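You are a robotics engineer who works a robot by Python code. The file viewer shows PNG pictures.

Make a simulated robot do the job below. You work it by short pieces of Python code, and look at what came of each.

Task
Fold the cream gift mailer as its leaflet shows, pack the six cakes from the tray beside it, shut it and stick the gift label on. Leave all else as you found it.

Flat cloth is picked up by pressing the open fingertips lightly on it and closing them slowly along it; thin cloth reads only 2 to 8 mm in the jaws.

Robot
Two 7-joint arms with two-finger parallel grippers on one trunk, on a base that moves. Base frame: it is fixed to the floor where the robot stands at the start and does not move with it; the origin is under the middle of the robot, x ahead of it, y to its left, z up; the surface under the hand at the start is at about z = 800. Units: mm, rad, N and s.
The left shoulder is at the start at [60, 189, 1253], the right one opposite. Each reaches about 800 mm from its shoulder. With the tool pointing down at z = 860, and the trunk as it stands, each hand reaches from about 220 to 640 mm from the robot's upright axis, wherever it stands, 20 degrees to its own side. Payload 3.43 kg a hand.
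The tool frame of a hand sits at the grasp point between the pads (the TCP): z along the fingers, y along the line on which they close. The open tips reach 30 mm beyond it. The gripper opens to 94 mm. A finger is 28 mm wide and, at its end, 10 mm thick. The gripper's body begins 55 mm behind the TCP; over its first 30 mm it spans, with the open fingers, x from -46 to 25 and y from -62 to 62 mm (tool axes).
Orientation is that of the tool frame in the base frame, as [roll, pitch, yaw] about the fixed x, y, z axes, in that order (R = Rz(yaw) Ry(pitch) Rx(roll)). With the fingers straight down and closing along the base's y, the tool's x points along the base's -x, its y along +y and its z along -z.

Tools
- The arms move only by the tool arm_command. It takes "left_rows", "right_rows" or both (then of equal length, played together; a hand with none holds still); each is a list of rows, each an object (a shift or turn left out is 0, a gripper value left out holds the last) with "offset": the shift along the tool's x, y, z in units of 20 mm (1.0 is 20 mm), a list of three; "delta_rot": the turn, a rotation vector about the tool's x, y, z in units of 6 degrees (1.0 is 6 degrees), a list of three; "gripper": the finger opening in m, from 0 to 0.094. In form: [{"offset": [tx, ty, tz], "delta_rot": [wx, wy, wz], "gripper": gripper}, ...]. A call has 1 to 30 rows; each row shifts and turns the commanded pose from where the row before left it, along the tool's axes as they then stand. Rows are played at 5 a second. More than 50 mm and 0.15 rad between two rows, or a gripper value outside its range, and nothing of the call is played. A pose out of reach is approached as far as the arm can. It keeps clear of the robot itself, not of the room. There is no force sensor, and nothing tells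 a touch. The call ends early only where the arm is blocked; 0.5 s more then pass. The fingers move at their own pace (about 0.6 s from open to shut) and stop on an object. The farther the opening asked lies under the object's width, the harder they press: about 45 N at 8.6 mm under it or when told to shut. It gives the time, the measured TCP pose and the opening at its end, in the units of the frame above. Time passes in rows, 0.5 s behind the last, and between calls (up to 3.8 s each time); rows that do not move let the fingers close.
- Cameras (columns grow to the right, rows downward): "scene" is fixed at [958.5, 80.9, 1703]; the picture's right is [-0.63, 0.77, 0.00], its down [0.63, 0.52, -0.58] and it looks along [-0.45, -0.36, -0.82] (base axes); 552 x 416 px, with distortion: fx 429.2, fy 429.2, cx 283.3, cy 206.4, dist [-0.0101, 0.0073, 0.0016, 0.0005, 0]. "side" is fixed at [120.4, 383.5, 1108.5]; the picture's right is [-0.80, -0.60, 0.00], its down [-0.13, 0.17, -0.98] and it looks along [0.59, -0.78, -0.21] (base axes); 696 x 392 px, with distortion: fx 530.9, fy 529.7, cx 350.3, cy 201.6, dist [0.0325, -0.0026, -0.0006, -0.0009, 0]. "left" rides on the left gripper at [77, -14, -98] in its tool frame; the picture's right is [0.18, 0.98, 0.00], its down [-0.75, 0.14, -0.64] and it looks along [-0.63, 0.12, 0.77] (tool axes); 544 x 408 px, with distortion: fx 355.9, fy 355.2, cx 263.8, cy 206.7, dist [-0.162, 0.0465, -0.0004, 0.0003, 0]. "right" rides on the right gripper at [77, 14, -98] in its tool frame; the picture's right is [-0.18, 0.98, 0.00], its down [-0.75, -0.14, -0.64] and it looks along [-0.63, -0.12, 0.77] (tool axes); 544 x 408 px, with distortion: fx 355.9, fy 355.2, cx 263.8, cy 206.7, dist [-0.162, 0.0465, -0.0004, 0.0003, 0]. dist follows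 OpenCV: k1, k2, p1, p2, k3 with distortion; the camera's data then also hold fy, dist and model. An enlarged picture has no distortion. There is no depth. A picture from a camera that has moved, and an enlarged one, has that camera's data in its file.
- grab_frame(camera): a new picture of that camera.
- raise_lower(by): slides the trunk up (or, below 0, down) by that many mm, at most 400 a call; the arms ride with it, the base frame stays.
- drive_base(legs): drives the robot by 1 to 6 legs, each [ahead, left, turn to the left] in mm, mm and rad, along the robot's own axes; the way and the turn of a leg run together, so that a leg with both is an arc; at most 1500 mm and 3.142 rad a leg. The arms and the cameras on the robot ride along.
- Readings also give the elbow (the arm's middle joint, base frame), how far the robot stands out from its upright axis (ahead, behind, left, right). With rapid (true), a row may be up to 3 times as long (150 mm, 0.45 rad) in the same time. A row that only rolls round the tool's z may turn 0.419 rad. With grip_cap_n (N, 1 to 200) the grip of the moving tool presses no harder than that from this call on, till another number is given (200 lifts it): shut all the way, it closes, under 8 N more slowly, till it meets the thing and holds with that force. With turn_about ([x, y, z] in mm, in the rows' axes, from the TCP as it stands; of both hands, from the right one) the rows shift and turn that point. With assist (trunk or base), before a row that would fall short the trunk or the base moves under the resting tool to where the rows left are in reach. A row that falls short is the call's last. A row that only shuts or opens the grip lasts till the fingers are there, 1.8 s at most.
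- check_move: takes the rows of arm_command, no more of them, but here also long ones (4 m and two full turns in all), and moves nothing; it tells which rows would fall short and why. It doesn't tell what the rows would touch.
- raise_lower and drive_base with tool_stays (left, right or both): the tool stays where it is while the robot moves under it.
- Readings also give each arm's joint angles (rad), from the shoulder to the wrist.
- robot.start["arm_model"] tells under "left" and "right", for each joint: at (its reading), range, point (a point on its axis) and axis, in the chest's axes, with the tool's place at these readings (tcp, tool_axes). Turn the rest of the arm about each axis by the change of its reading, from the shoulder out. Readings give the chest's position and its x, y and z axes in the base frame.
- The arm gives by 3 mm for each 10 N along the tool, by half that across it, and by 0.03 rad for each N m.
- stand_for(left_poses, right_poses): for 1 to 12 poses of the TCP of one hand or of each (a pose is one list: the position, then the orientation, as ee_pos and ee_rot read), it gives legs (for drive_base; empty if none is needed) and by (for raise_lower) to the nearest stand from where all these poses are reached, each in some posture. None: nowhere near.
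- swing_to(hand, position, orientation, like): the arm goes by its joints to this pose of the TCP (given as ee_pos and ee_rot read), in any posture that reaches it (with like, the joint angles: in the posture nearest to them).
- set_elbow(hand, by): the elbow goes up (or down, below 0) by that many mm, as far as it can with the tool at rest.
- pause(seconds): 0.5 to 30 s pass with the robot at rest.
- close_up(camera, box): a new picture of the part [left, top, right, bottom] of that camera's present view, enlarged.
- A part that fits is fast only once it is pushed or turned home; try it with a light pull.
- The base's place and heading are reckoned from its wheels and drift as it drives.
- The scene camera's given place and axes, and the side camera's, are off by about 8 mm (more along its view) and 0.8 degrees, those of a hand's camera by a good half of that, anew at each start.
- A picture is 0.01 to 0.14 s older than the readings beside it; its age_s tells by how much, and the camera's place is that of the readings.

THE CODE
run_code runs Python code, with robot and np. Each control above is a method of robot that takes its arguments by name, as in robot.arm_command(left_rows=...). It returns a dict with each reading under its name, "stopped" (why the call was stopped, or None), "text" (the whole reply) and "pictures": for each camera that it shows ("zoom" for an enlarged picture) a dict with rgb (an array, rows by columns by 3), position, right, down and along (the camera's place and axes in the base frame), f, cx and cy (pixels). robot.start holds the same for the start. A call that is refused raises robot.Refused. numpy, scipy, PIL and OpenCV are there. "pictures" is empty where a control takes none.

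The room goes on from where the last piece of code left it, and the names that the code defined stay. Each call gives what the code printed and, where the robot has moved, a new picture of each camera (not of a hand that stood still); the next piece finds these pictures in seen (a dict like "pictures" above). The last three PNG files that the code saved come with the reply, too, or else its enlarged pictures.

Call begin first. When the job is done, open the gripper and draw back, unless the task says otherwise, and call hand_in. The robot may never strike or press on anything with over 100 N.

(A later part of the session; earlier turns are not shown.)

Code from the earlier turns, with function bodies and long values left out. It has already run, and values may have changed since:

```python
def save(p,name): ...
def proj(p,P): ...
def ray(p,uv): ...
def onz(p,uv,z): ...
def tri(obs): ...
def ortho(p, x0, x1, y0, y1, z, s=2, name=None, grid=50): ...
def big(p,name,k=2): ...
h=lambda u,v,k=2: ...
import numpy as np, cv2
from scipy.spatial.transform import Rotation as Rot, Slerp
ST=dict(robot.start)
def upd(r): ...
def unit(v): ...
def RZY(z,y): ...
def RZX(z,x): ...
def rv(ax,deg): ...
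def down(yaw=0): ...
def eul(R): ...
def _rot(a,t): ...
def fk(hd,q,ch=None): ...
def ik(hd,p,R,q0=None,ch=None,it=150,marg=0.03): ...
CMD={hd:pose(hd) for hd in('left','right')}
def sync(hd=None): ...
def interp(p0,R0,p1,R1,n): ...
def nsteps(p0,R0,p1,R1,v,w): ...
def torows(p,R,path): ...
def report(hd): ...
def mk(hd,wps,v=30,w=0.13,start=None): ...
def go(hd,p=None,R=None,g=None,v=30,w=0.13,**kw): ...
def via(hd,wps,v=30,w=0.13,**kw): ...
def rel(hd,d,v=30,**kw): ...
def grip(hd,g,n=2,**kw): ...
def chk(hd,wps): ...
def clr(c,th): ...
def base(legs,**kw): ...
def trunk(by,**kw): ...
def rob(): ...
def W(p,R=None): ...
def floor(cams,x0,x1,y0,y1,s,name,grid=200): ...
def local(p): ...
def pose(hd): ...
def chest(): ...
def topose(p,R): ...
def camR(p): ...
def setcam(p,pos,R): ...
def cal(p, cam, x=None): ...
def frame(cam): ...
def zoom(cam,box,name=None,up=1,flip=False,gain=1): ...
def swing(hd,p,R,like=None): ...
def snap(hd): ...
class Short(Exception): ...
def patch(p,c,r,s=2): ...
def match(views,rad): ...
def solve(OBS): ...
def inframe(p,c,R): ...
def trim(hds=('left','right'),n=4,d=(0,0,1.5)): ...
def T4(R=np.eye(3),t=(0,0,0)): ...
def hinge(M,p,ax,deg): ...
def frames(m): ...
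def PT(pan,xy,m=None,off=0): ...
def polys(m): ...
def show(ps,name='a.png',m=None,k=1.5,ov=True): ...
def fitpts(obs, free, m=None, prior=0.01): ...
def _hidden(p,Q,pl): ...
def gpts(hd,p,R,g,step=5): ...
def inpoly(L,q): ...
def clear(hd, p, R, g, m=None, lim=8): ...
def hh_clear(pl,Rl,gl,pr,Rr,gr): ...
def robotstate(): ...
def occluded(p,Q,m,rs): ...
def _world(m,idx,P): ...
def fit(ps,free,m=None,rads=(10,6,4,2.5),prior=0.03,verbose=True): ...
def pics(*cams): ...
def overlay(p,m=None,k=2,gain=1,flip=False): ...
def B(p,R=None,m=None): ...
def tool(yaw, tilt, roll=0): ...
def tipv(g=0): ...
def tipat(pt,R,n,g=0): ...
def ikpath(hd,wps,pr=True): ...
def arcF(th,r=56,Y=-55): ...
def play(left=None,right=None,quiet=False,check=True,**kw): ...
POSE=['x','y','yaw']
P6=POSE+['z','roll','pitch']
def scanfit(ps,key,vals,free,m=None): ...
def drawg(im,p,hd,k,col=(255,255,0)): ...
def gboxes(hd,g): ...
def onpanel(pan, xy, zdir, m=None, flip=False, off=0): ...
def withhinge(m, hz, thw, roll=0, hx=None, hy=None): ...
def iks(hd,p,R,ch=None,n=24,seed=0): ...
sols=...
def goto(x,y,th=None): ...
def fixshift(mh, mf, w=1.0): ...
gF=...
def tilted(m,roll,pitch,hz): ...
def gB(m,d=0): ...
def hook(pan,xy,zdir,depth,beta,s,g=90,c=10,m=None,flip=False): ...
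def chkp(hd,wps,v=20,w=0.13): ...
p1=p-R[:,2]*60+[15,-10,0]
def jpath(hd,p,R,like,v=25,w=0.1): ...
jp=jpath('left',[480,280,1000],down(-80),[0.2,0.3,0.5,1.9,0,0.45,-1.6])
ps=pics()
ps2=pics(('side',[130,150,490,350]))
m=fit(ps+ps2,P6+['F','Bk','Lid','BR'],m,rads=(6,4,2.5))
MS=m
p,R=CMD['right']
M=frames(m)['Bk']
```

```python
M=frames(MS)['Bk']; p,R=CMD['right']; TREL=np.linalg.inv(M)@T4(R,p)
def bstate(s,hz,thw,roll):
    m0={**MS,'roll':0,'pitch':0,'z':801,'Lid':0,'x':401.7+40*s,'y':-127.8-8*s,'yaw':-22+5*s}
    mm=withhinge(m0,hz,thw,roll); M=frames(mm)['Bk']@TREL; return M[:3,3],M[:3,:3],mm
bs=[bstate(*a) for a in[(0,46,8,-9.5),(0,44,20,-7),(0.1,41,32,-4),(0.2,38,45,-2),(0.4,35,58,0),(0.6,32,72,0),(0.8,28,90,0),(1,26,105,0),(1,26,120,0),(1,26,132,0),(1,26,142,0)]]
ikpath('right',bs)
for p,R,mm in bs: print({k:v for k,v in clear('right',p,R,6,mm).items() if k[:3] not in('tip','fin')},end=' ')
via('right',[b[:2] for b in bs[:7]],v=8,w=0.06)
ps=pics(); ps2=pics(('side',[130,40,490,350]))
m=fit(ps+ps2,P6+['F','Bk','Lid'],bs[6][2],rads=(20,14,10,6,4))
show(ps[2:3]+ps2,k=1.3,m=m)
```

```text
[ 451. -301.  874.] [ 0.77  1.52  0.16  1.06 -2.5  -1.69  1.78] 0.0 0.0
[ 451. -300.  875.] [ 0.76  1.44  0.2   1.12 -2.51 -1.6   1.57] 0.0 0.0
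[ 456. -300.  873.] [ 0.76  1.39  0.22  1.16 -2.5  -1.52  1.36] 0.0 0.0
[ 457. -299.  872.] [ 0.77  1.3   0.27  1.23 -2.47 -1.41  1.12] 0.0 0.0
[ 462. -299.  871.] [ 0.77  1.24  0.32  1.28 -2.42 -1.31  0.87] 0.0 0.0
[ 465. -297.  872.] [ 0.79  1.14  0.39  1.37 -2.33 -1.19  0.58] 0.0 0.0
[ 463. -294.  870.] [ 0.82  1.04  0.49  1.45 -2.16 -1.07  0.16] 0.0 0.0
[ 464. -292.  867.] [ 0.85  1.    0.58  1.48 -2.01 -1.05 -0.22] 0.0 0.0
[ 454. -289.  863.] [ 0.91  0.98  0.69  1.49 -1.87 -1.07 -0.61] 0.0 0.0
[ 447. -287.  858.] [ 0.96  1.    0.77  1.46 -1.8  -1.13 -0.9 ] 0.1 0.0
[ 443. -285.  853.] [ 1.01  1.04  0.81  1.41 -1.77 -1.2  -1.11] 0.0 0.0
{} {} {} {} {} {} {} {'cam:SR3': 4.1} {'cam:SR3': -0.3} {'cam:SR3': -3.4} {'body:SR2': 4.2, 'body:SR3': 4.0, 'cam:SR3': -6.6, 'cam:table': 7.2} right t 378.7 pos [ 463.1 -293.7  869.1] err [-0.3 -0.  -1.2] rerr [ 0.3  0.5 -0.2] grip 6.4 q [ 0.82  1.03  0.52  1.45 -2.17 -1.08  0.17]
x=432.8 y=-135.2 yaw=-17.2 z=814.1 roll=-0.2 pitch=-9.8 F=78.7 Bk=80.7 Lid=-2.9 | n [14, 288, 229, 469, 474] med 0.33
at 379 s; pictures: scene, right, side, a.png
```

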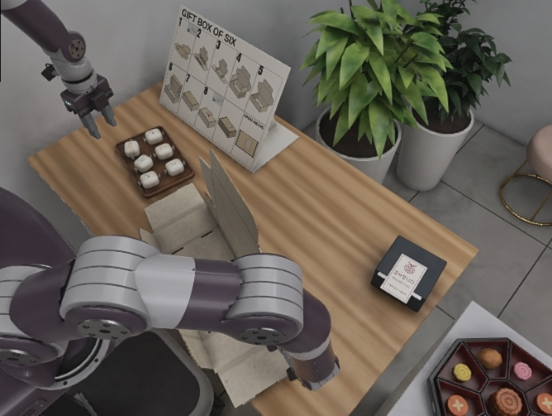

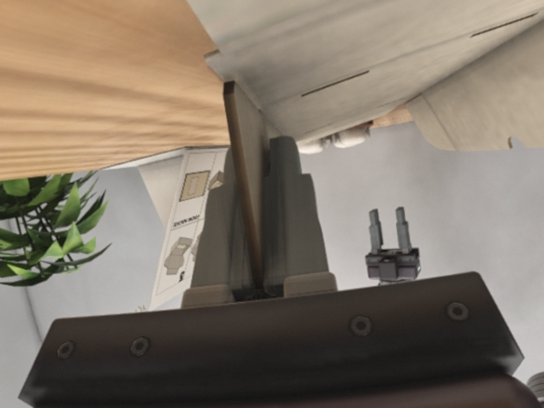

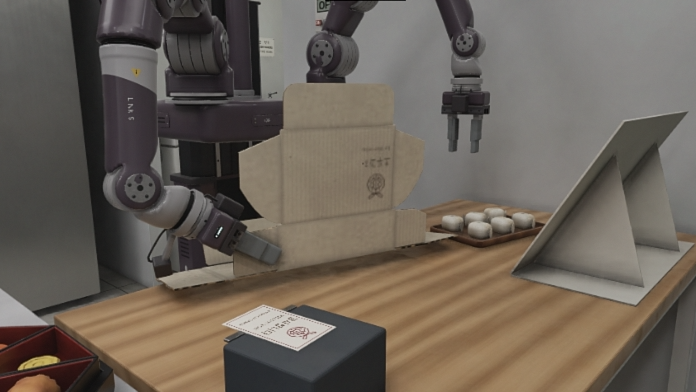

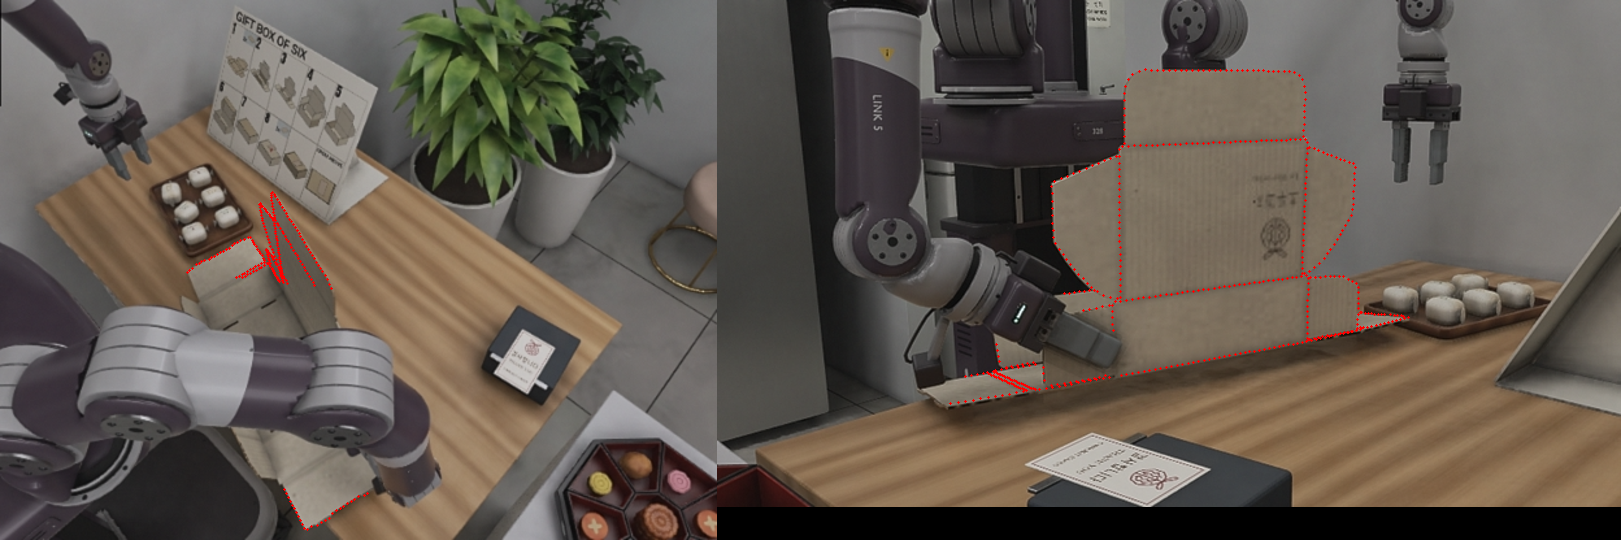

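```python
via('right',[b[:2] for b in bs[7:]],v=8,w=0.06)
ps=pics(); ps2=pics(('side',[130,40,490,350]))
m=fit(ps+ps2,P6+['Bk','Lid','SR'],bs[-1][2],rads=(20,14,10,6,4))
show(ps[2:3]+ps2,k=1.3,m=m)
back=[bstate(*a) for a in[(1,24,130,0),(1,18,115,0),(1,10,102,0),(1,5,94,0)]]
print([clear('right',*b[:2],6,b[2],lim=8).get('cam:table') for b in back])
via('right',[b[:2] for b in back[:3]],v=8,w=0.06)
ps=pics(); m=fit(ps,P6+['Bk','Lid','F'],back[2][2],rads=(20,14,10,6,4))
```

```text
right t 382.5 pos [ 442.3 -284.5  853.7] err [-0.3  0.6  0.5] rerr [0.2 0.5 0.1] grip 6.4 q [ 1.    1.01  0.85  1.4  -1.77 -1.19 -1.1 ]
x=443.7 y=-136.5 yaw=-16.8 z=814.1 roll=-0.4 pitch=-9.6 Bk=131.2 Lid=-0.1 SR=-0.9 | n [16, 266, 218, 439, 442] med 0.31
[None, None, None, None]
right t 385.5 pos [ 466.9 -291.7  851.6] err [ 1.   0.5 -0. ] rerr [-0.3  0.2  0.3] grip 6.4 q [ 0.84  1.04  0.58  1.42 -2.04 -1.04 -0.14]
x=442.0 y=-135.4 yaw=-16.7 z=806.4 roll=-0.4 pitch=-2.1 Bk=100.7 Lid=-1.5 F=76.8 | n [19, 327, 253, 460] med 0.35
at 386 s; pictures: scene, right, side, a.png
```

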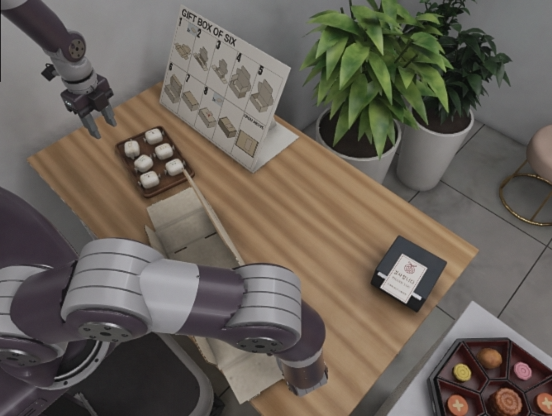

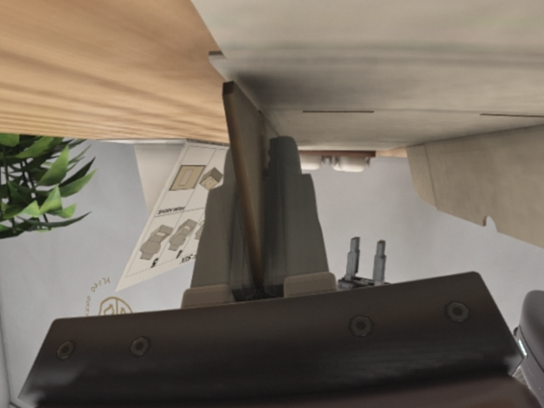

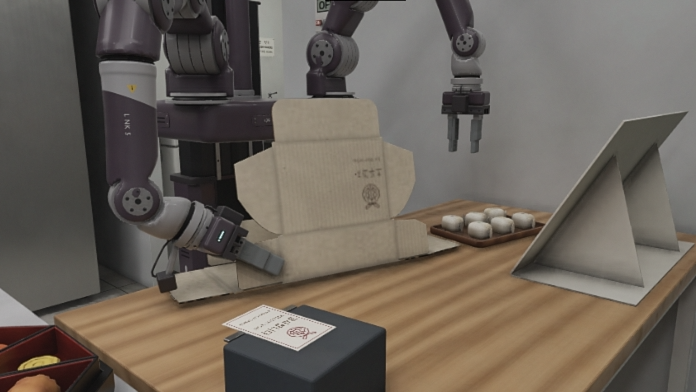

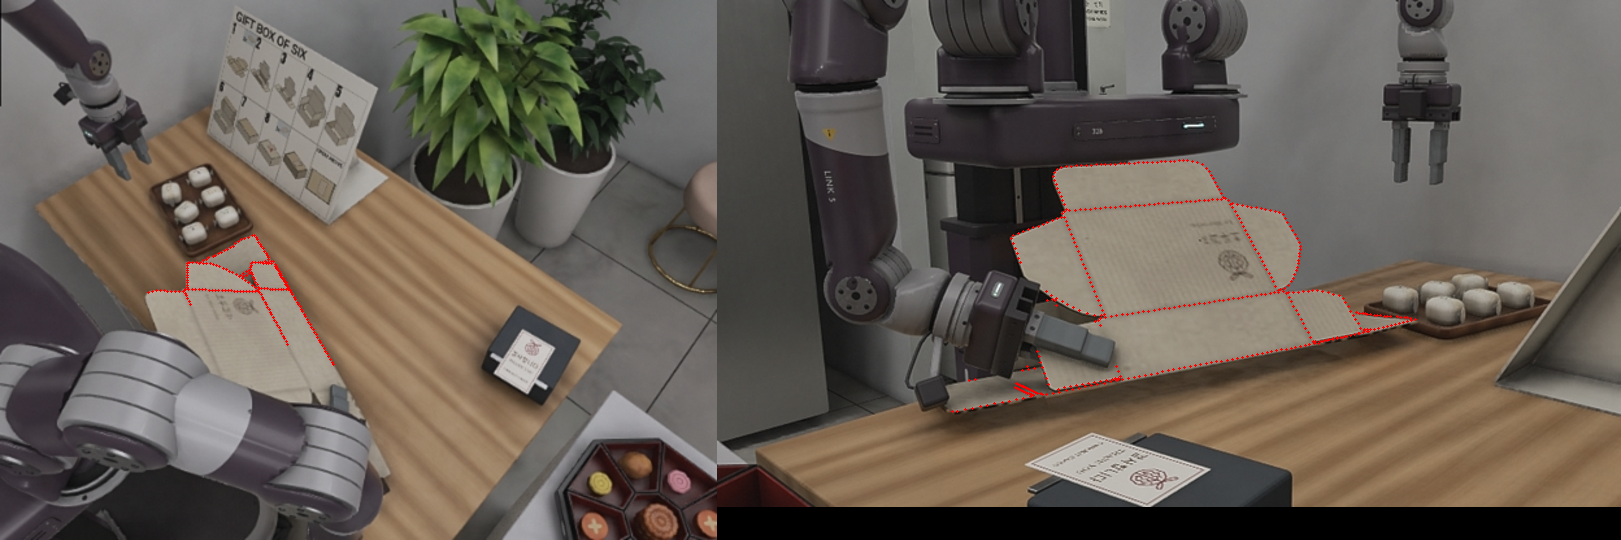

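```python
def bstate2(x,y,yaw,hz,thw):
    m0={**MS,'roll':0,'pitch':0,'z':801,'Lid':0,'x':x,'y':y,'yaw':yaw}
    mm=withhinge(m0,hz,thw,0); M=frames(mm)['Bk']@TREL; return M[:3,3],M[:3,:3],mm
back=[bstate2(440,-137,-15,5,94),bstate2(435,-140,-12,1.5,88)]
via('right',[b[:2] for b in back],v=8,w=0.06)
ps=pics(); m=fit(ps,P6+['Bk','Lid','F'],back[-1][2],rads=(20,14,10,6,4))
grip('right',36,n=3)
ps=pics(); m=fit(ps,P6+['Bk','Lid','F'],m,rads=(20,14,10,6,4))
```

```text
right t 387.0 pos [ 481.8 -296.1  843.8] err [-0.8 -0.3  0. ] rerr [ 0.2  0.1 -0. ] grip 6.4 q [ 0.76  1.19  0.43  1.28 -2.26 -1.14  0.28]
x=448.0 y=-137.8 yaw=-15.0 z=802.5 roll=-0.3 pitch=-0.3 Bk=94.0 Lid=-6.5 F=77.5 | n [20, 281, 244, 420] med 0.34
right t 387.9 pos [ 482.  -294.8  843. ] err [-0.6  1.  -0.8] rerr [-0.1  0.2  0. ] grip 36.2 q [ 0.76  1.18  0.43  1.28 -2.26 -1.14  0.28]
x=445.1 y=-136.9 yaw=-15.2 z=802.0 roll=-0.2 pitch=0.0 Bk=91.0 Lid=-2.9 F=77.5 | n [20, 435, 246, 418] med 0.31
at 388 s; pictures: scene, right, side
```

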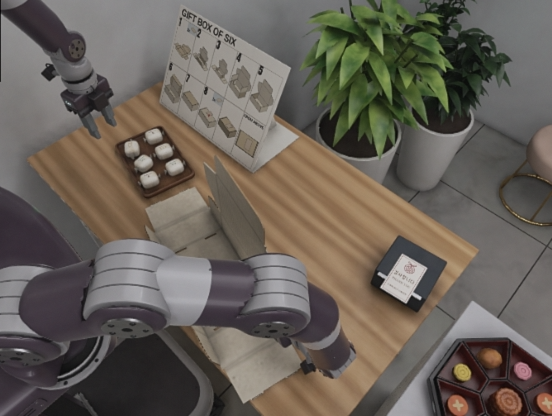

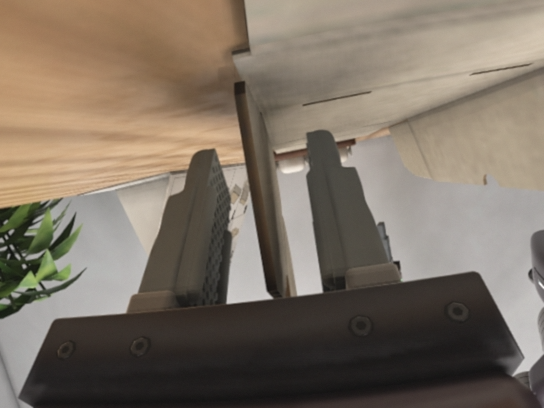

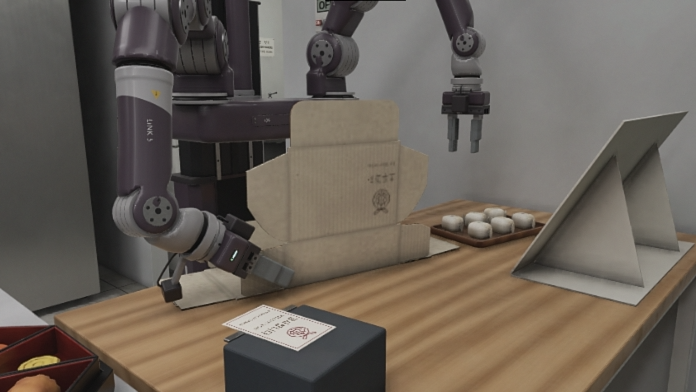

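```python
p,R=CMD['right']
via('right',[(p-R[:,2]*45+[0,0,8],R),(p-R[:,2]*72+[0,0,25],R)],v=12,quiet=True)
via('right',[([380,-380,980],tool(60,35)),([330,-370,1000],tool(45,25))],v=25)
via('left',[([420,150,1020],tool(-70,10))])
ps=pics(); ps2=pics(('side',[130,60,490,350]),('scene',[130,140,350,410]))
best=None
for mm in [back[-1][2],m]:
    mm=fit(ps+ps2,POSE+['Bk','Lid','F'],{**mm,'z':801.3,'roll':0,'pitch':0},rads=(15,10,6,4,2.5))
MS=mm
show(ps[:2],k=1.3); show(ps2,'b.png',k=1.3)
```

```text
right t 392.3 pos [ 328.7 -370.   998.9] err [-1.3 -0.  -1.1] rerr [-0.2  0.  -0. ] grip 36.2 q [ 1.14  0.21  0.55  2.13 -2.33 -0.57  0.45]
left t 393.9 pos [ 422.6  152.4 1020.2] err [2.6 2.4 0.2] rerr [ 0.  -0.1  0.1] grip 40.0 q [-0.02  0.15  0.39  2.29  0.6   0.29 -1.77]
x=443.5 y=-136.6 yaw=-15.4 Bk=89.5 Lid=-1.6 F=76.0 | n [215, 448, 476, 543, 533, 501] med 0.29
x=443.5 y=-136.6 yaw=-15.4 Bk=89.4 Lid=-1.4 F=75.9 | n [215, 446, 475, 543, 532, 500] med 0.29
at 394 s; pictures: scene, right, left, side, a.png, b.png
```

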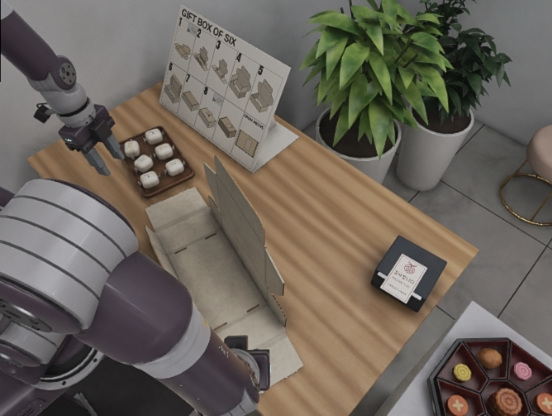

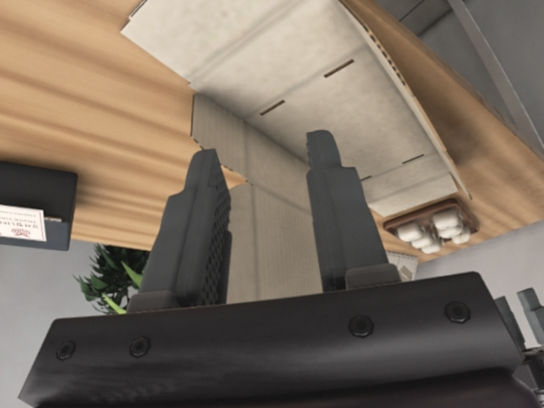

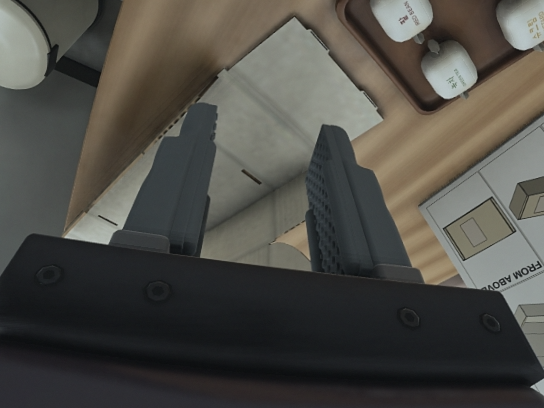

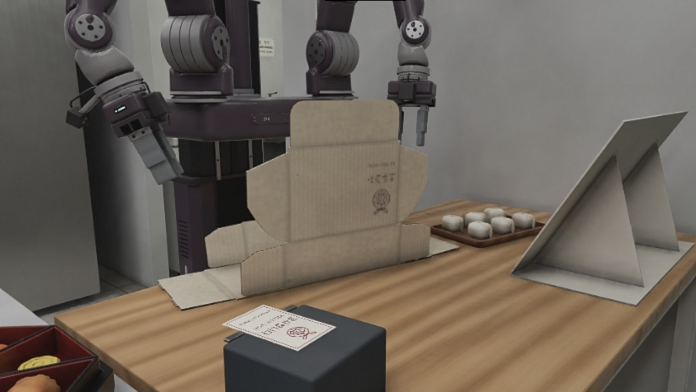

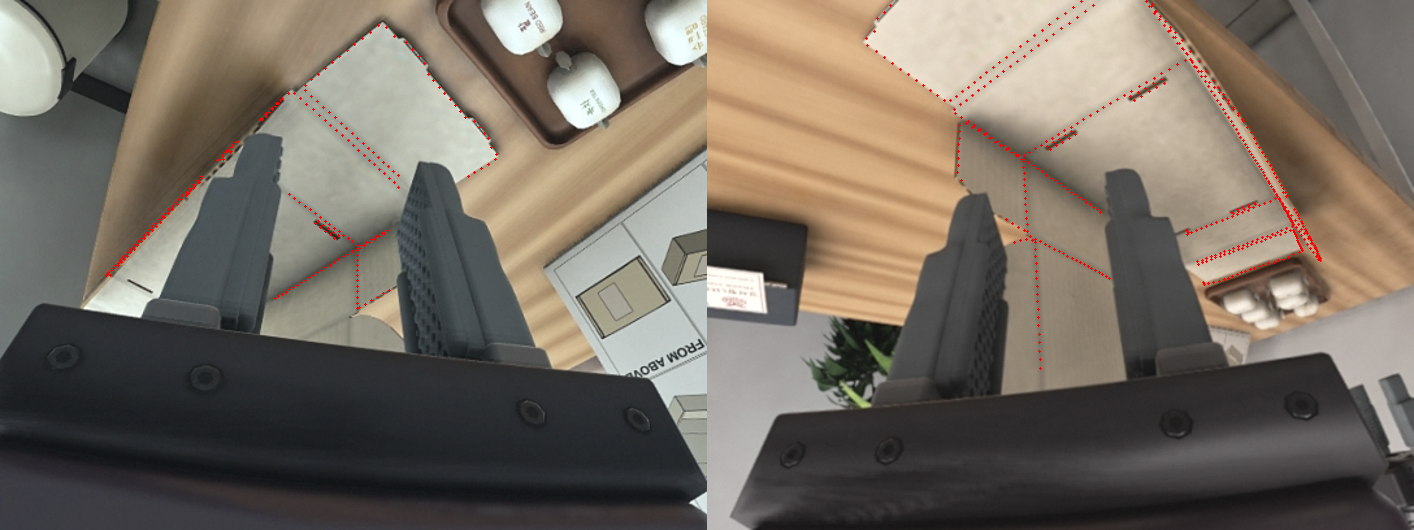

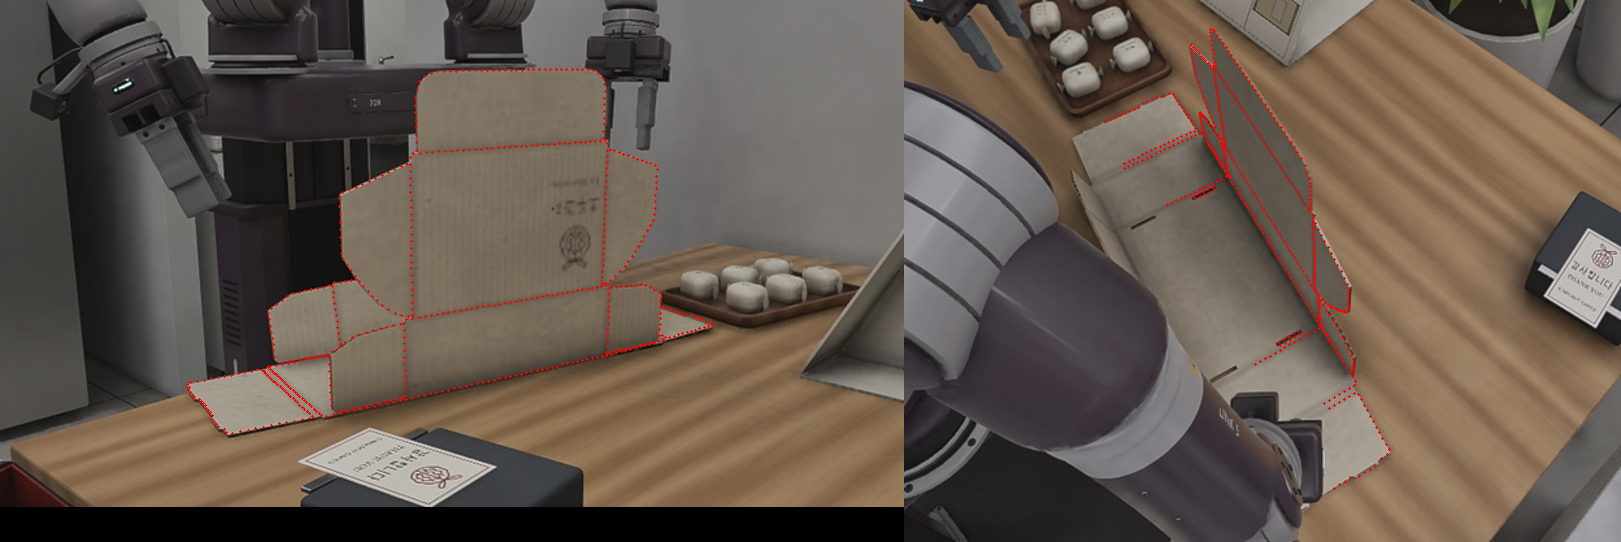

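```python
via('right',[([360,-400,1050],tool(30,25))],quiet=True)
goto(10,0); trunk(50)
trim()
ps=pics(); mh=fit(ps[:2],POSE); mf=fit(ps[2:],POSE); MS=fit(ps,POSE+['F'])
GF=(-76.5-52,35)
q=ik('left',*gF(MS,80),[-0.7,0.5,0.6,1.7,0,0.4,-0.9]); print(q)
play(left=jpath('left',*gF(MS,85),q[0]))
via('left',[gF(MS,0)],v=15)
grip('left',0,n=3)
via('left',[gF({**MS,'F':f}) for f in(85,95,106)],v=6,w=0.05)
ps=pics(); m=fit(ps,POSE+['F'],{**MS,'F':104})
via('left',[gF({**MS,'F':f}) for f in(98,90)],v=6,w=0.05)
grip('left',24,n=3)
ps=pics(); MS=fit(ps,POSE+['F','Bk','Lid'],{**MS,'F':88})
```

```text
None [713.4, -492.6, 2.915] [712.8, -490.1, 1194.0]
[  10.921    0.242 1194.   ] -0.21129028918185322
None [711.5, -489.8, 1244.3] [-817.0, 173.0]
left trim [-1.02  0.08  1.4 ] [-0.11 -0.04  0.09] sd [1.05 0.92 0.56]
right trim [-0.65  1.03  1.4 ] [0. 0. 0.] sd [0.3  0.53 0.39]
x=443.1 y=-138.1 yaw=-15.3 | n [178, 652] med 0.27
x=443.4 y=-136.5 yaw=-15.4 | n [745, 535] med 0.24
x=443.2 y=-137.1 yaw=-15.3 F=76.2 | n [185, 635, 736, 532] med 0.22
(array([-0.826,  0.364,  1.126,  1.309, -0.744,  0.188, -0.287]), np.float64(0.0680007810259326), np.float64(0.023773127848104265))
left t 403.3 pos [345.6 -75.2 933.3] err [-1.7 -0.7 -1.1] rerr [ 0.  -0.1 -0.2] grip 40.0 q [-0.83  0.4   1.02  1.42 -0.92  0.16 -0.11]
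left t 404.9 pos [366.3 -79.8 851.2] err [-0.4  0.  -0.6] rerr [ 0.1 -0.  -0.3] grip 40.0 q [-0.8   0.67  1.12  1.06 -1.    0.14 -0.06]
left t 405.8 pos [365.5 -80.1 852.2] err [-1.3 -0.3  0.4] rerr [-0.1 -0.  -0.3] grip 6.7 q [-0.8   0.67  1.12  1.06 -1.    0.15 -0.06]
left t 408.7 pos [392.5 -86.5 850. ] err [-0.   0.5 -1.3] rerr [ 0.2 -0.2 -0.4] grip 6.7 q [-0.66  1.42 -0.09  1.34  0.15  0.74 -1.31]
x=443.9 y=-136.2 yaw=-15.4 F=105.0 | n [16, 369, 388, 493] med 0.29
left t 410.4 pos [378.5 -83.7 854.2] err [-0.2 -0.6  0.9] rerr [-0.  -0.  -0.2] grip 6.7 q [-0.72  1.23  0.02  1.64  0.01  0.24 -1.12]
left t 411.3 pos [377.4 -83.  853.3] err [-1.2  0.1 -0. ] rerr [ 0.   0.  -0.3] grip 24.0 q [-0.72  1.23  0.02  1.64  0.01  0.24 -1.12]
x=442.1 y=-135.6 yaw=-15.5 F=85.9 Bk=85.6 Lid=-1.0 | n [45, 452, 606, 539] med 0.27
at 411 s; pictures: scene, right, left, side
```

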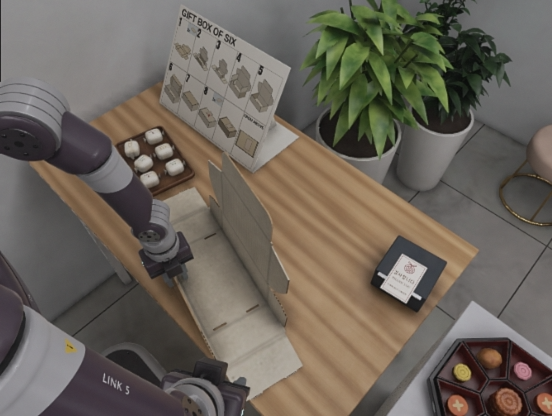

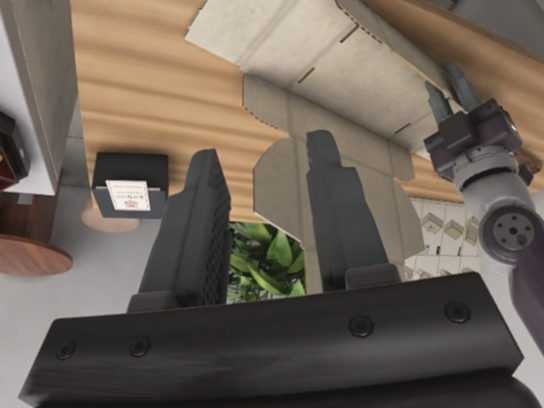

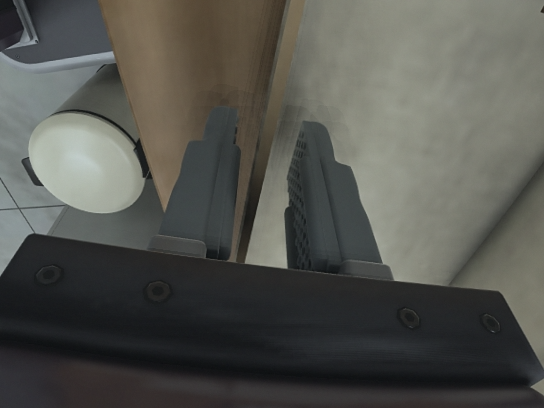

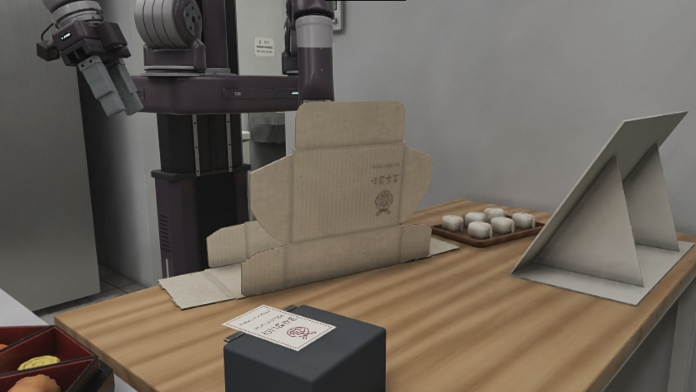

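```python
MS['F']=86.
via('left',[gF(MS)],v=6,quiet=True); grip('left',0,n=3)
m0={**MS,'x':360.,'y':-125.,'yaw':0.}
via('left',[gF({**MS,'z':802}),gF({**m0,'z':802,'x':400,'y':-135,'yaw':-8}),gF({**m0,'z':801.5})],v=7,w=0.04)
grip('left',30,n=3)
p,R=CMD['left']; via('left',[(p-R[:,2]*75,R)],v=15)
ps=pics(); MS=fit(ps,POSE+['F','Bk','Lid'],m0)
```

```text
left t 412.9 pos [374.6 -81.  852.5] err [ 0.4 -0.5 -0.7] rerr [-0.1 -0.1 -0.2] grip 6.8 q [-0.74  1.19  0.08  1.7  -0.28  0.12 -0.83]
left t 416.5 pos [279.8 -91.2 852.2] err [-0.1 -1.2 -1.2] rerr [ 0.1 -0.4 -0.2] grip 6.8 q [-0.96  0.79  0.78  1.45 -0.67  0.1   0.05]
left t 417.5 pos [279.7 -91.3 852.5] err [-0.2 -1.3 -0.9] rerr [ 0.1 -0.2 -0.4] grip 29.9 q [-0.96  0.79  0.77  1.46 -0.66  0.1   0.05]
left t 418.9 pos [275.7 -89.7 927.8] err [ 1.1  0.3 -0.4] rerr [-0.  -0.2 -0.4] grip 29.9 q [-0.97  0.67  0.53  1.78 -0.49  0.13 -0.11]
x=358.8 y=-126.3 yaw=-0.1 F=85.2 Bk=83.9 Lid=-1.3 | n [102, 432, 614, 583] med 0.28
at 419 s; pictures: scene, left, side
```

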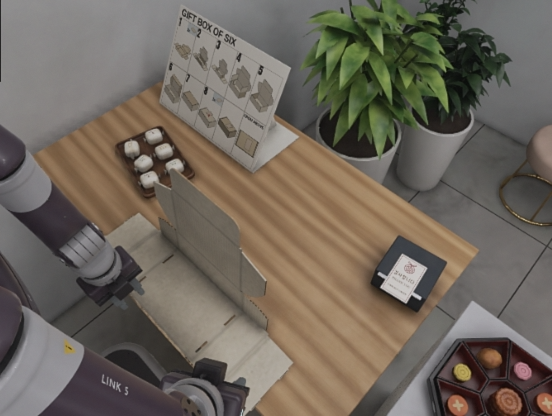

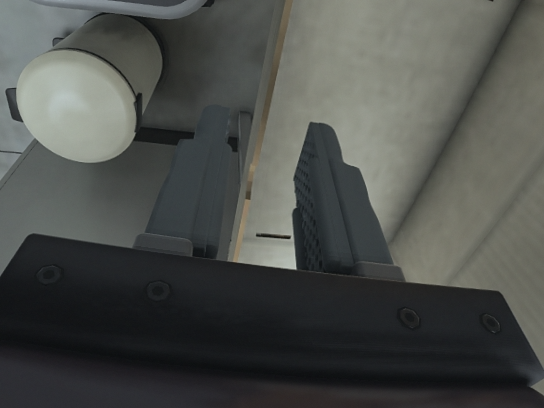

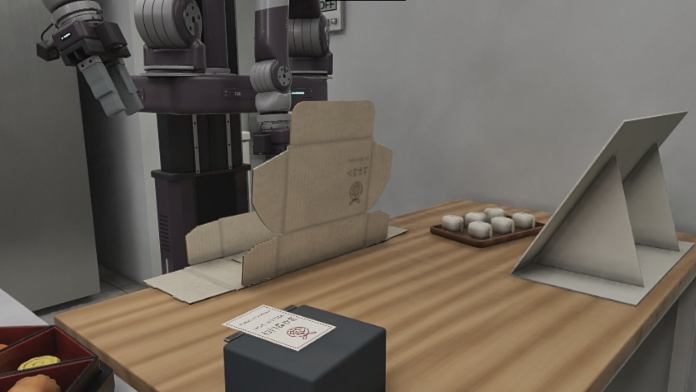

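```python
def pushp(pan,ang,xy,R,m=None,gap=0,g=0):
    mm={**(m or MS),pan:ang}; n=frames(mm)[pan][:3,2]
    return tipat(PT(pan,xy,mm,-1.2-gap),R,n,g),R,mm
def earpath(pan,amax,m=None,a0=0):
    m=m or MS; sY=1 if pan[1]=='L' else -1; sX=-1 if pan[0]=='F' else 1; Q=rv([0,0,1],m['yaw']); out=[]
    for a in [a0]+list(np.arange(a0+15,amax-3,15))+[amax]:
        zx=0.15 if pan[0]=='F' else np.interp(a,[0,50,130],[-0.08,0.0,0.2])
        R=Q@RZX([zx,-0.55*sY,-0.83],[-1,0,0])
        out.append(pushp(pan,a,(sX*(76.5+32),sY*(114+50)),R,m))
    return out
holdL=B([5,62,29.5],down(0))
for pan in('FR','BR'):
    ep=earpath(pan,130,{**MS,'FR':88} if pan=='BR' else MS); q=np.array(ST['right_joint angles'])
    for p,R,mm in ep:
        q,e1,e2=ik('right',p,R,q); print(pan,mm[pan],p.round(),q.round(2),round(e1),{k:v for k,v in clear('right',p,R,0,mm).items() if not k.endswith(pan) or v<-1},hh_clear(*holdL,70,p,R,0)[0])
print(clear('left',*holdL,70,lim=15))
```

```text
FR 0 [ 260. -309.  856.] [ 0.96  0.98  0.6   1.72 -2.06 -0.51  1.11] 0 {'tip+:FR': -1.3} 185.0
FR 15 [ 273. -312.  854.] [ 0.93  1.    0.57  1.69 -2.07 -0.53  1.16] 0 {} 183.4
FR 30 [ 285. -308.  855.] [ 0.89  1.    0.56  1.69 -2.05 -0.54  1.18] 0 {} 175.6
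FR 45 [ 296. -300.  856.] [ 0.84  1.    0.57  1.68 -2.01 -0.55  1.18] 0 {} 165.7
FR 60 [ 304. -290.  857.] [ 0.8   0.99  0.58  1.68 -1.96 -0.55  1.17] 0 {} 154.2
FR 75 [ 310. -278.  857.] [ 0.76  0.97  0.61  1.68 -1.9  -0.55  1.15] 0 {} 141.6
FR 90 [ 334. -267.  860.] [ 0.68  0.98  0.58  1.67 -1.87 -0.57  1.21] 0 {} 128.3
FR 105 [ 336. -254.  860.] [ 0.64  0.96  0.61  1.67 -1.8  -0.57  1.18] 0 {} 115.5
FR 120 [ 331. -242.  860.] [ 0.62  0.94  0.65  1.68 -1.73 -0.57  1.13] 0 {} 103.7
FR 130 [ 326. -235.  859.] [ 0.6   0.92  0.68  1.69 -1.69 -0.57  1.09] 0 {} 96.9
BR 0 [ 455. -311.  856.] [ 0.53  1.39  0.08  1.22 -2.57 -0.93  2.13] 0 {'tip+:BR': -1.5, 'tip-:BR': -1.1, 'fin+:BR': -1.8, 'fin-:BR': -1.1} 182.3
BR 15 [ 441. -314.  855.] [ 0.55  1.35  0.11  1.28 -2.53 -0.88  2.07] 0 {} 180.7
BR 30 [ 428. -309.  857.] [ 0.56  1.3   0.15  1.36 -2.48 -0.82  1.99] 0 {'body:DR': 6.9} 173.4
BR 45 [ 417. -302.  858.] [ 0.57  1.25  0.19  1.43 -2.41 -0.76  1.91] 0 {'body:DR': 6.2} 164.0
BR 60 [ 408. -292.  860.] [ 0.57  1.2   0.24  1.5  -2.32 -0.71  1.81] 0 {} 152.8
BR 75 [ 402. -280.  861.] [ 0.56  1.16  0.29  1.55 -2.2  -0.66  1.69] 0 {} 140.4
BR 90 [ 393. -267.  861.] [ 0.56  1.11  0.35  1.6  -2.05 -0.62  1.55] 0 {} 126.9
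BR 105 [ 373. -253.  858.] [ 0.56  1.06  0.45  1.65 -1.86 -0.59  1.34] 0 {} 112.0
BR 120 [ 376. -240.  857.] [ 0.54  1.03  0.5   1.65 -1.73 -0.6   1.24] 0 {} 99.3
BR 130 [ 381. -233.  856.] [ 0.51  1.02  0.54  1.64 -1.66 -0.61  1.18] 0 {} 91.7
{'tip+:base': -4.5, 'tip-:base': -4.5, 'tip+:SL': 8.5, 'tip+:table': -2.5}
at 419 s; pictures: none, as the robot has not moved
```

```python
holdL=B([5,52,29.5],down(0))
via('left',[(CMD['left'][0]+[15,0,15],None)],quiet=True)
play(left=jpath('left',holdL[0]+[0,0,110],holdL[1],[-0.7,0.7,0.5,1.6,0,0.3,0.7]),quiet=True)
grip('left',70,quiet=True); via('left',[(holdL[0]+[0,0,15],holdL[1])],quiet=True); go('left',*holdL,v=6)
grip('right',0,quiet=True)
ep=earpath('FR',130); p,R,_=ep[0]
via('right',[(p+[-25,-10,130],R),(p+[-20,0,0],R)],quiet=True)
via('right',[e[:2] for e in ep],v=8)
ps=pics(); m=scanfit(ps,'FR',range(100,150,3),POSE+['F','FR'])
via('right',[e[:2] for e in ep[-2:3:-1]],v=10,quiet=True)
ps=pics(); MS=scanfit(ps,'FR',range(50,130,3),POSE+['F','FR']); show(ps[1:3],k=1.3)
```

```text
left t 426.0 pos [363.6 -73.6 833.3] err [-0.3  0.7  3.8] rerr [-0.  -0.2 -0.1] grip 69.7 q [-0.73  1.07  0.44  1.4  -0.01  0.22  0.74]
right t 434.3 pos [ 325.6 -235.2  860.3] err [-0.8 -0.2  0.8] rerr [ 0.3 -0.1 -0. ] grip 0.0 q [ 0.61  0.92  0.68  1.7  -1.68 -0.57  1.07]
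x=359.0 y=-125.7 yaw=-0.2 F=86.5 FR=130.7 | n [18, 107, 99, 548] med 0.3
x=359.1 y=-126.3 yaw=-0.4 F=85.0 FR=81.9 | n [21, 104, 150, 566] med 0.31
at 437 s; pictures: scene, right, left, side, a.png
```

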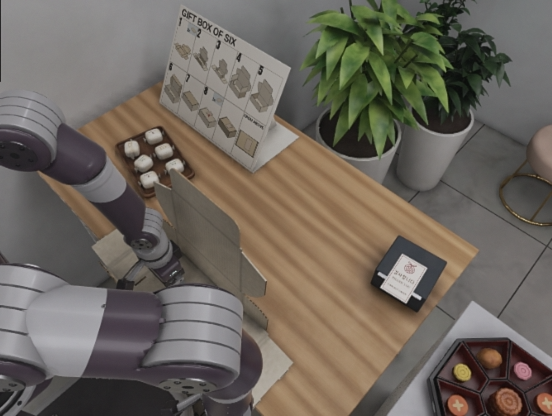

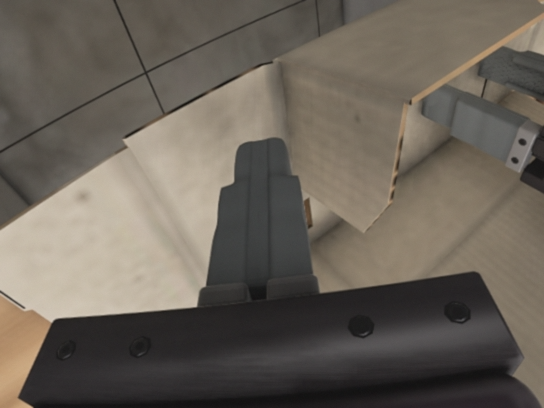

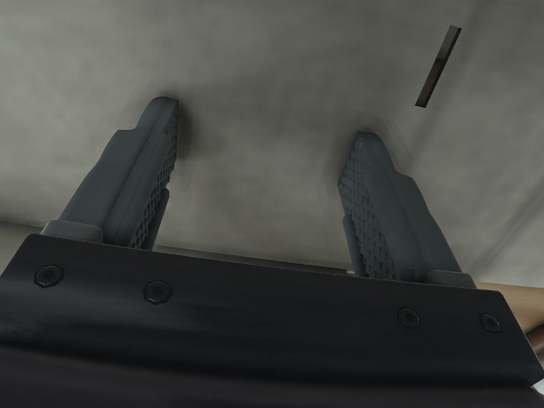

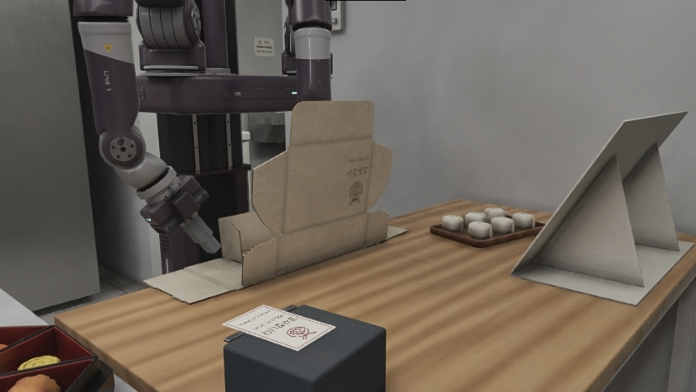

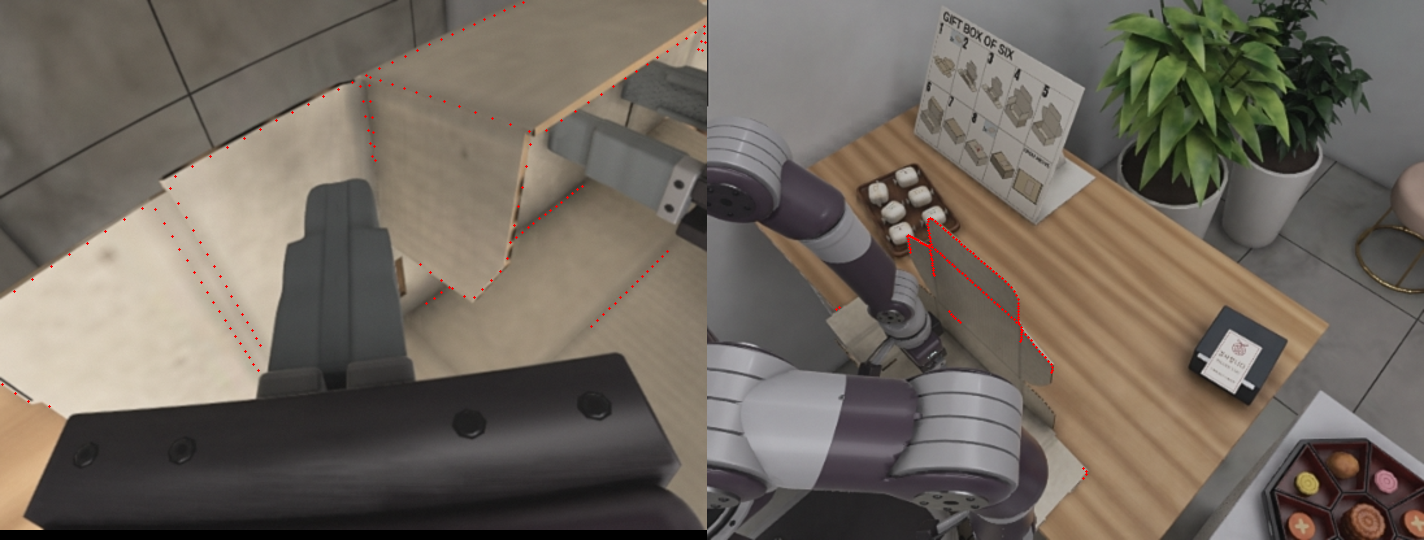

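```python
ep=earpath('FR',136,a0=60)
via('right',[e[:2] for e in ep],v=8,quiet=True)
via('right',[e[:2] for e in ep[-2::-1]],v=10,quiet=True)
ps=pics(); MS=scanfit(ps,'FR',range(50,130,3),POSE+['F','FR'])
ep=earpath('BR',136); p,R,_=ep[0]
wp=[(B([-40,-240,62]),R),(p+[18,-52,4],R),(p+[18,0,0],R)]
for w in mk('right',wp,10): 
    c=clear('right',*w,0)
    if c: print(w[0].round(),c)
via('right',wp,v=20,quiet=True)
via('right',[e[:2] for e in ep],v=8)
ps=pics(); m=scanfit(ps,'BR',range(100,150,3),POSE+['Bk','BR'])
via('right',[e[:2] for e in ep[-2:3:-1]],v=10,quiet=True)
rel('right',[-25,-25,25],quiet=True)
ps=pics(); MS=scanfit(ps,'BR',range(50,130,3),POSE+['F','FR','Bk','BR','Lid']); show([ps[1],ps[3]],k=1.3)
```

```text
x=359.1 y=-126.2 yaw=-0.6 F=82.2 FR=88.5 | n [22, 122, 148, 561] med 0.31
right t 450.7 pos [ 384.8 -229.4  855.6] err [ 1.3 -0.6 -0.3] rerr [0.2 0.  0.2] grip 0.0 q [ 0.5   1.    0.57  1.63 -1.64 -0.61  1.18]
x=360.8 y=-125.1 yaw=0.7 Bk=84.0 BR=134.5 | n [20, 70, 67, 538] med 0.27
x=360.5 y=-125.6 yaw=0.7 F=82.1 FR=90.7 Bk=83.8 BR=86.1 Lid=-1.4 | n [19, 138, 77, 575] med 0.27
at 454 s; pictures: scene, right, side, a.png
```

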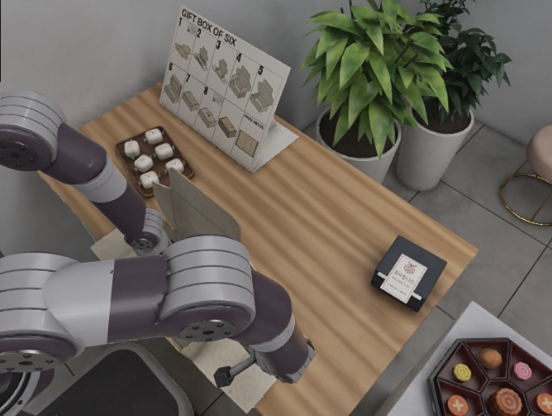

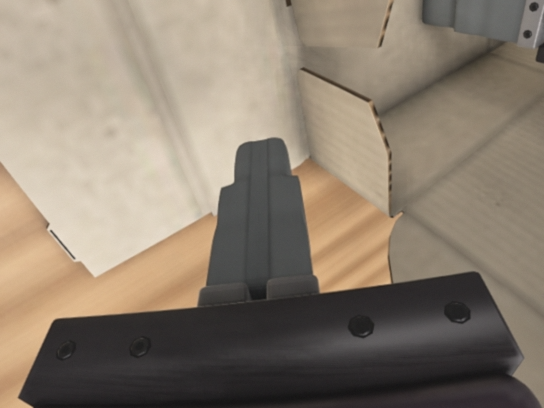

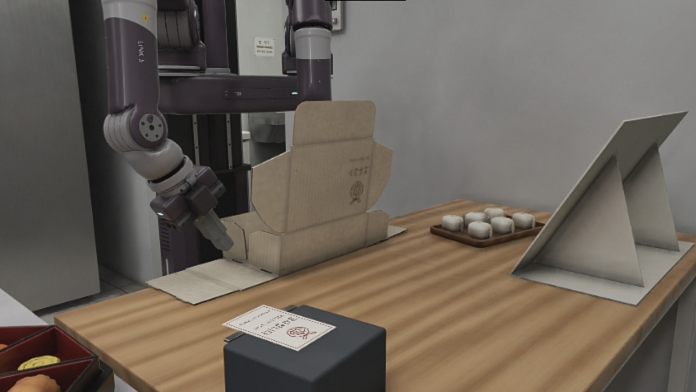

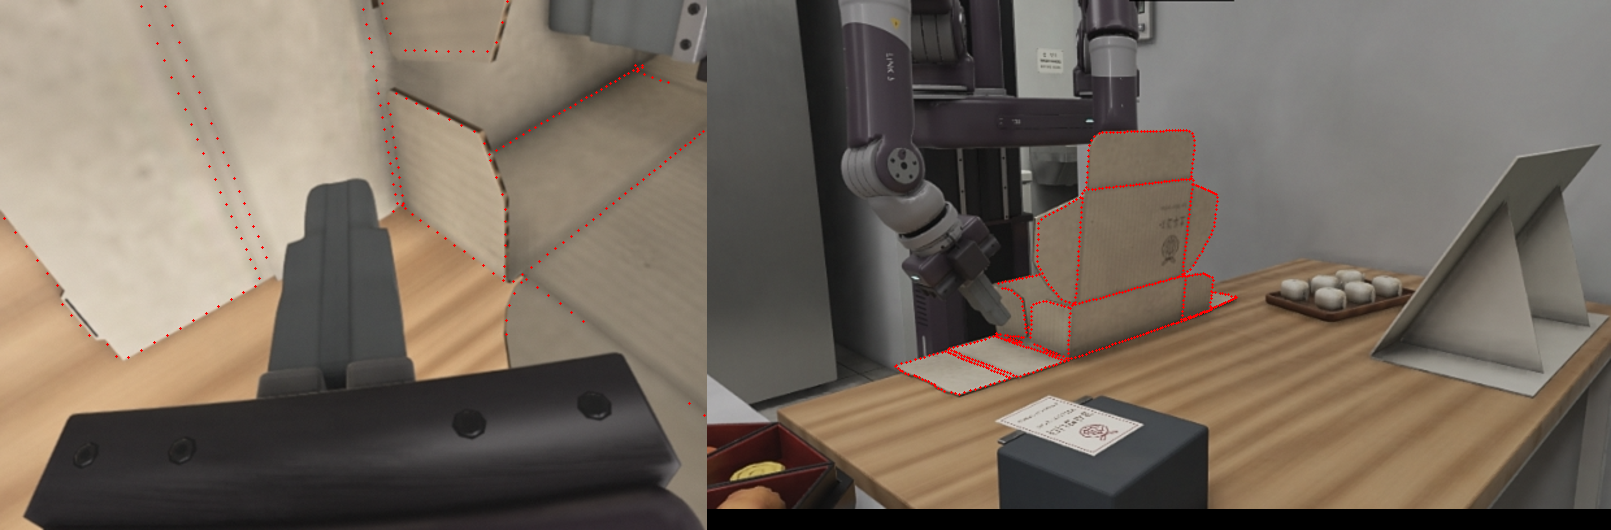

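```python
MS.update(F=85.,FR=88.)
holdR=B([5,-42,29.5],down(0))
for pan in('FL','BL'):
    ep=earpath(pan,136,{**MS,'FL':88} if pan=='BL' else MS)
    if pan=='FL': sols=iks('left',*ep[0][:2]); print(sols)
    for s in sols:
        q=s; o=[]
        for p,R,mm in ep:
            q,e1,e2=ik('left',p,R,q); o.append(np.r_[q,e1])
        print(np.array(o)[::3].round(2))
    print([(mm[pan],{k:v for k,v in clear('left',p,R,0,mm).items() if not k.endswith(pan)},hh_clear(p,R,0,*holdR,70)[0]) for p,R,mm in ep][::2])
print(clear('right',*holdR,70,lim=15),iks('right',*holdR))
```

```text
[array([-0.121,  0.364,  1.627,  1.387,  2.234,  0.724, -2.122]), array([-0.121,  0.377,  1.611,  1.397, -0.9  , -0.728,  1.011])]
[[-0.12  0.36  1.63  1.39  2.23  0.72 -2.12  0.  ]
 [-0.14  0.43  1.52  1.34  2.17  0.68 -2.01  0.  ]
 [-0.25  0.49  1.4   1.29  2.15  0.62 -1.85  0.01]
 [-0.41  0.48  1.42  1.26  2.29  0.62 -1.82  0.  ]]
[[-0.12  0.38  1.61  1.4  -0.9  -0.73  1.01  0.  ]
 [-0.14  0.44  1.51  1.35 -0.96 -0.68  1.12  0.  ]
 [-0.25  0.5   1.39  1.3  -0.98 -0.63  1.29  0.01]
 [-0.41  0.49  1.41  1.27 -0.85 -0.62  1.31  0.  ]]
[(0, {}, 166.8), (np.int64(30), {}, 156.4), (np.int64(60), {}, 134.5), (np.int64(90), {}, 108.4), (np.int64(120), {}, 83.8)]
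[[-0.03  1.06  0.56  1.26  1.12  0.66 -1.02  0.  ]
 [-0.07  0.89  0.78  1.34  1.45  0.59 -1.33  0.  ]
 [-0.19  0.73  1.03  1.32  1.87  0.57 -1.61  0.  ]
 [-0.35  0.66  1.2   1.23  2.22  0.58 -1.78  0.  ]]
[[-0.03  1.07  0.55  1.27 -2.02 -0.66  2.12  0.  ]
 [-0.07  0.9   0.77  1.35 -1.69 -0.59  1.81  0.  ]
 [-0.19  0.74  1.02  1.33 -1.26 -0.57  1.52  0.  ]
 [-0.35  0.67  1.18  1.24 -0.91 -0.58  1.35  0.  ]]
[(0, {}, 163.6), (np.int64(30), {'body:DL': 6.9}, 153.9), (np.int64(60), {}, 132.9), (np.int64(90), {}, 106.8), (np.int64(120), {}, 79.3)]
{'tip+:base': -4.5, 'tip-:base': -4.5, 'tip+:table': -2.5} [array([-0.078,  0.563,  1.308,  1.137, -0.002,  0.134,  0.065]), array([-0.079,  0.758,  0.938,  1.447, -2.049,  0.001,  2.112]), array([-0.079,  0.756,  0.94 ,  1.445, -0.986,  0.001,  1.049]), array([-0.079,  0.752,  0.947,  1.439,  2.832, -0.003, -2.769]), array([-0.079,  0.756,  0.94 ,  1.445,  1.832, -0.001, -1.769]), array([-0.079,  0.757,  0.938,  1.447,  0.887, -0.001, -0.824])]
at 454 s; pictures: none, as the robot has not moved
```

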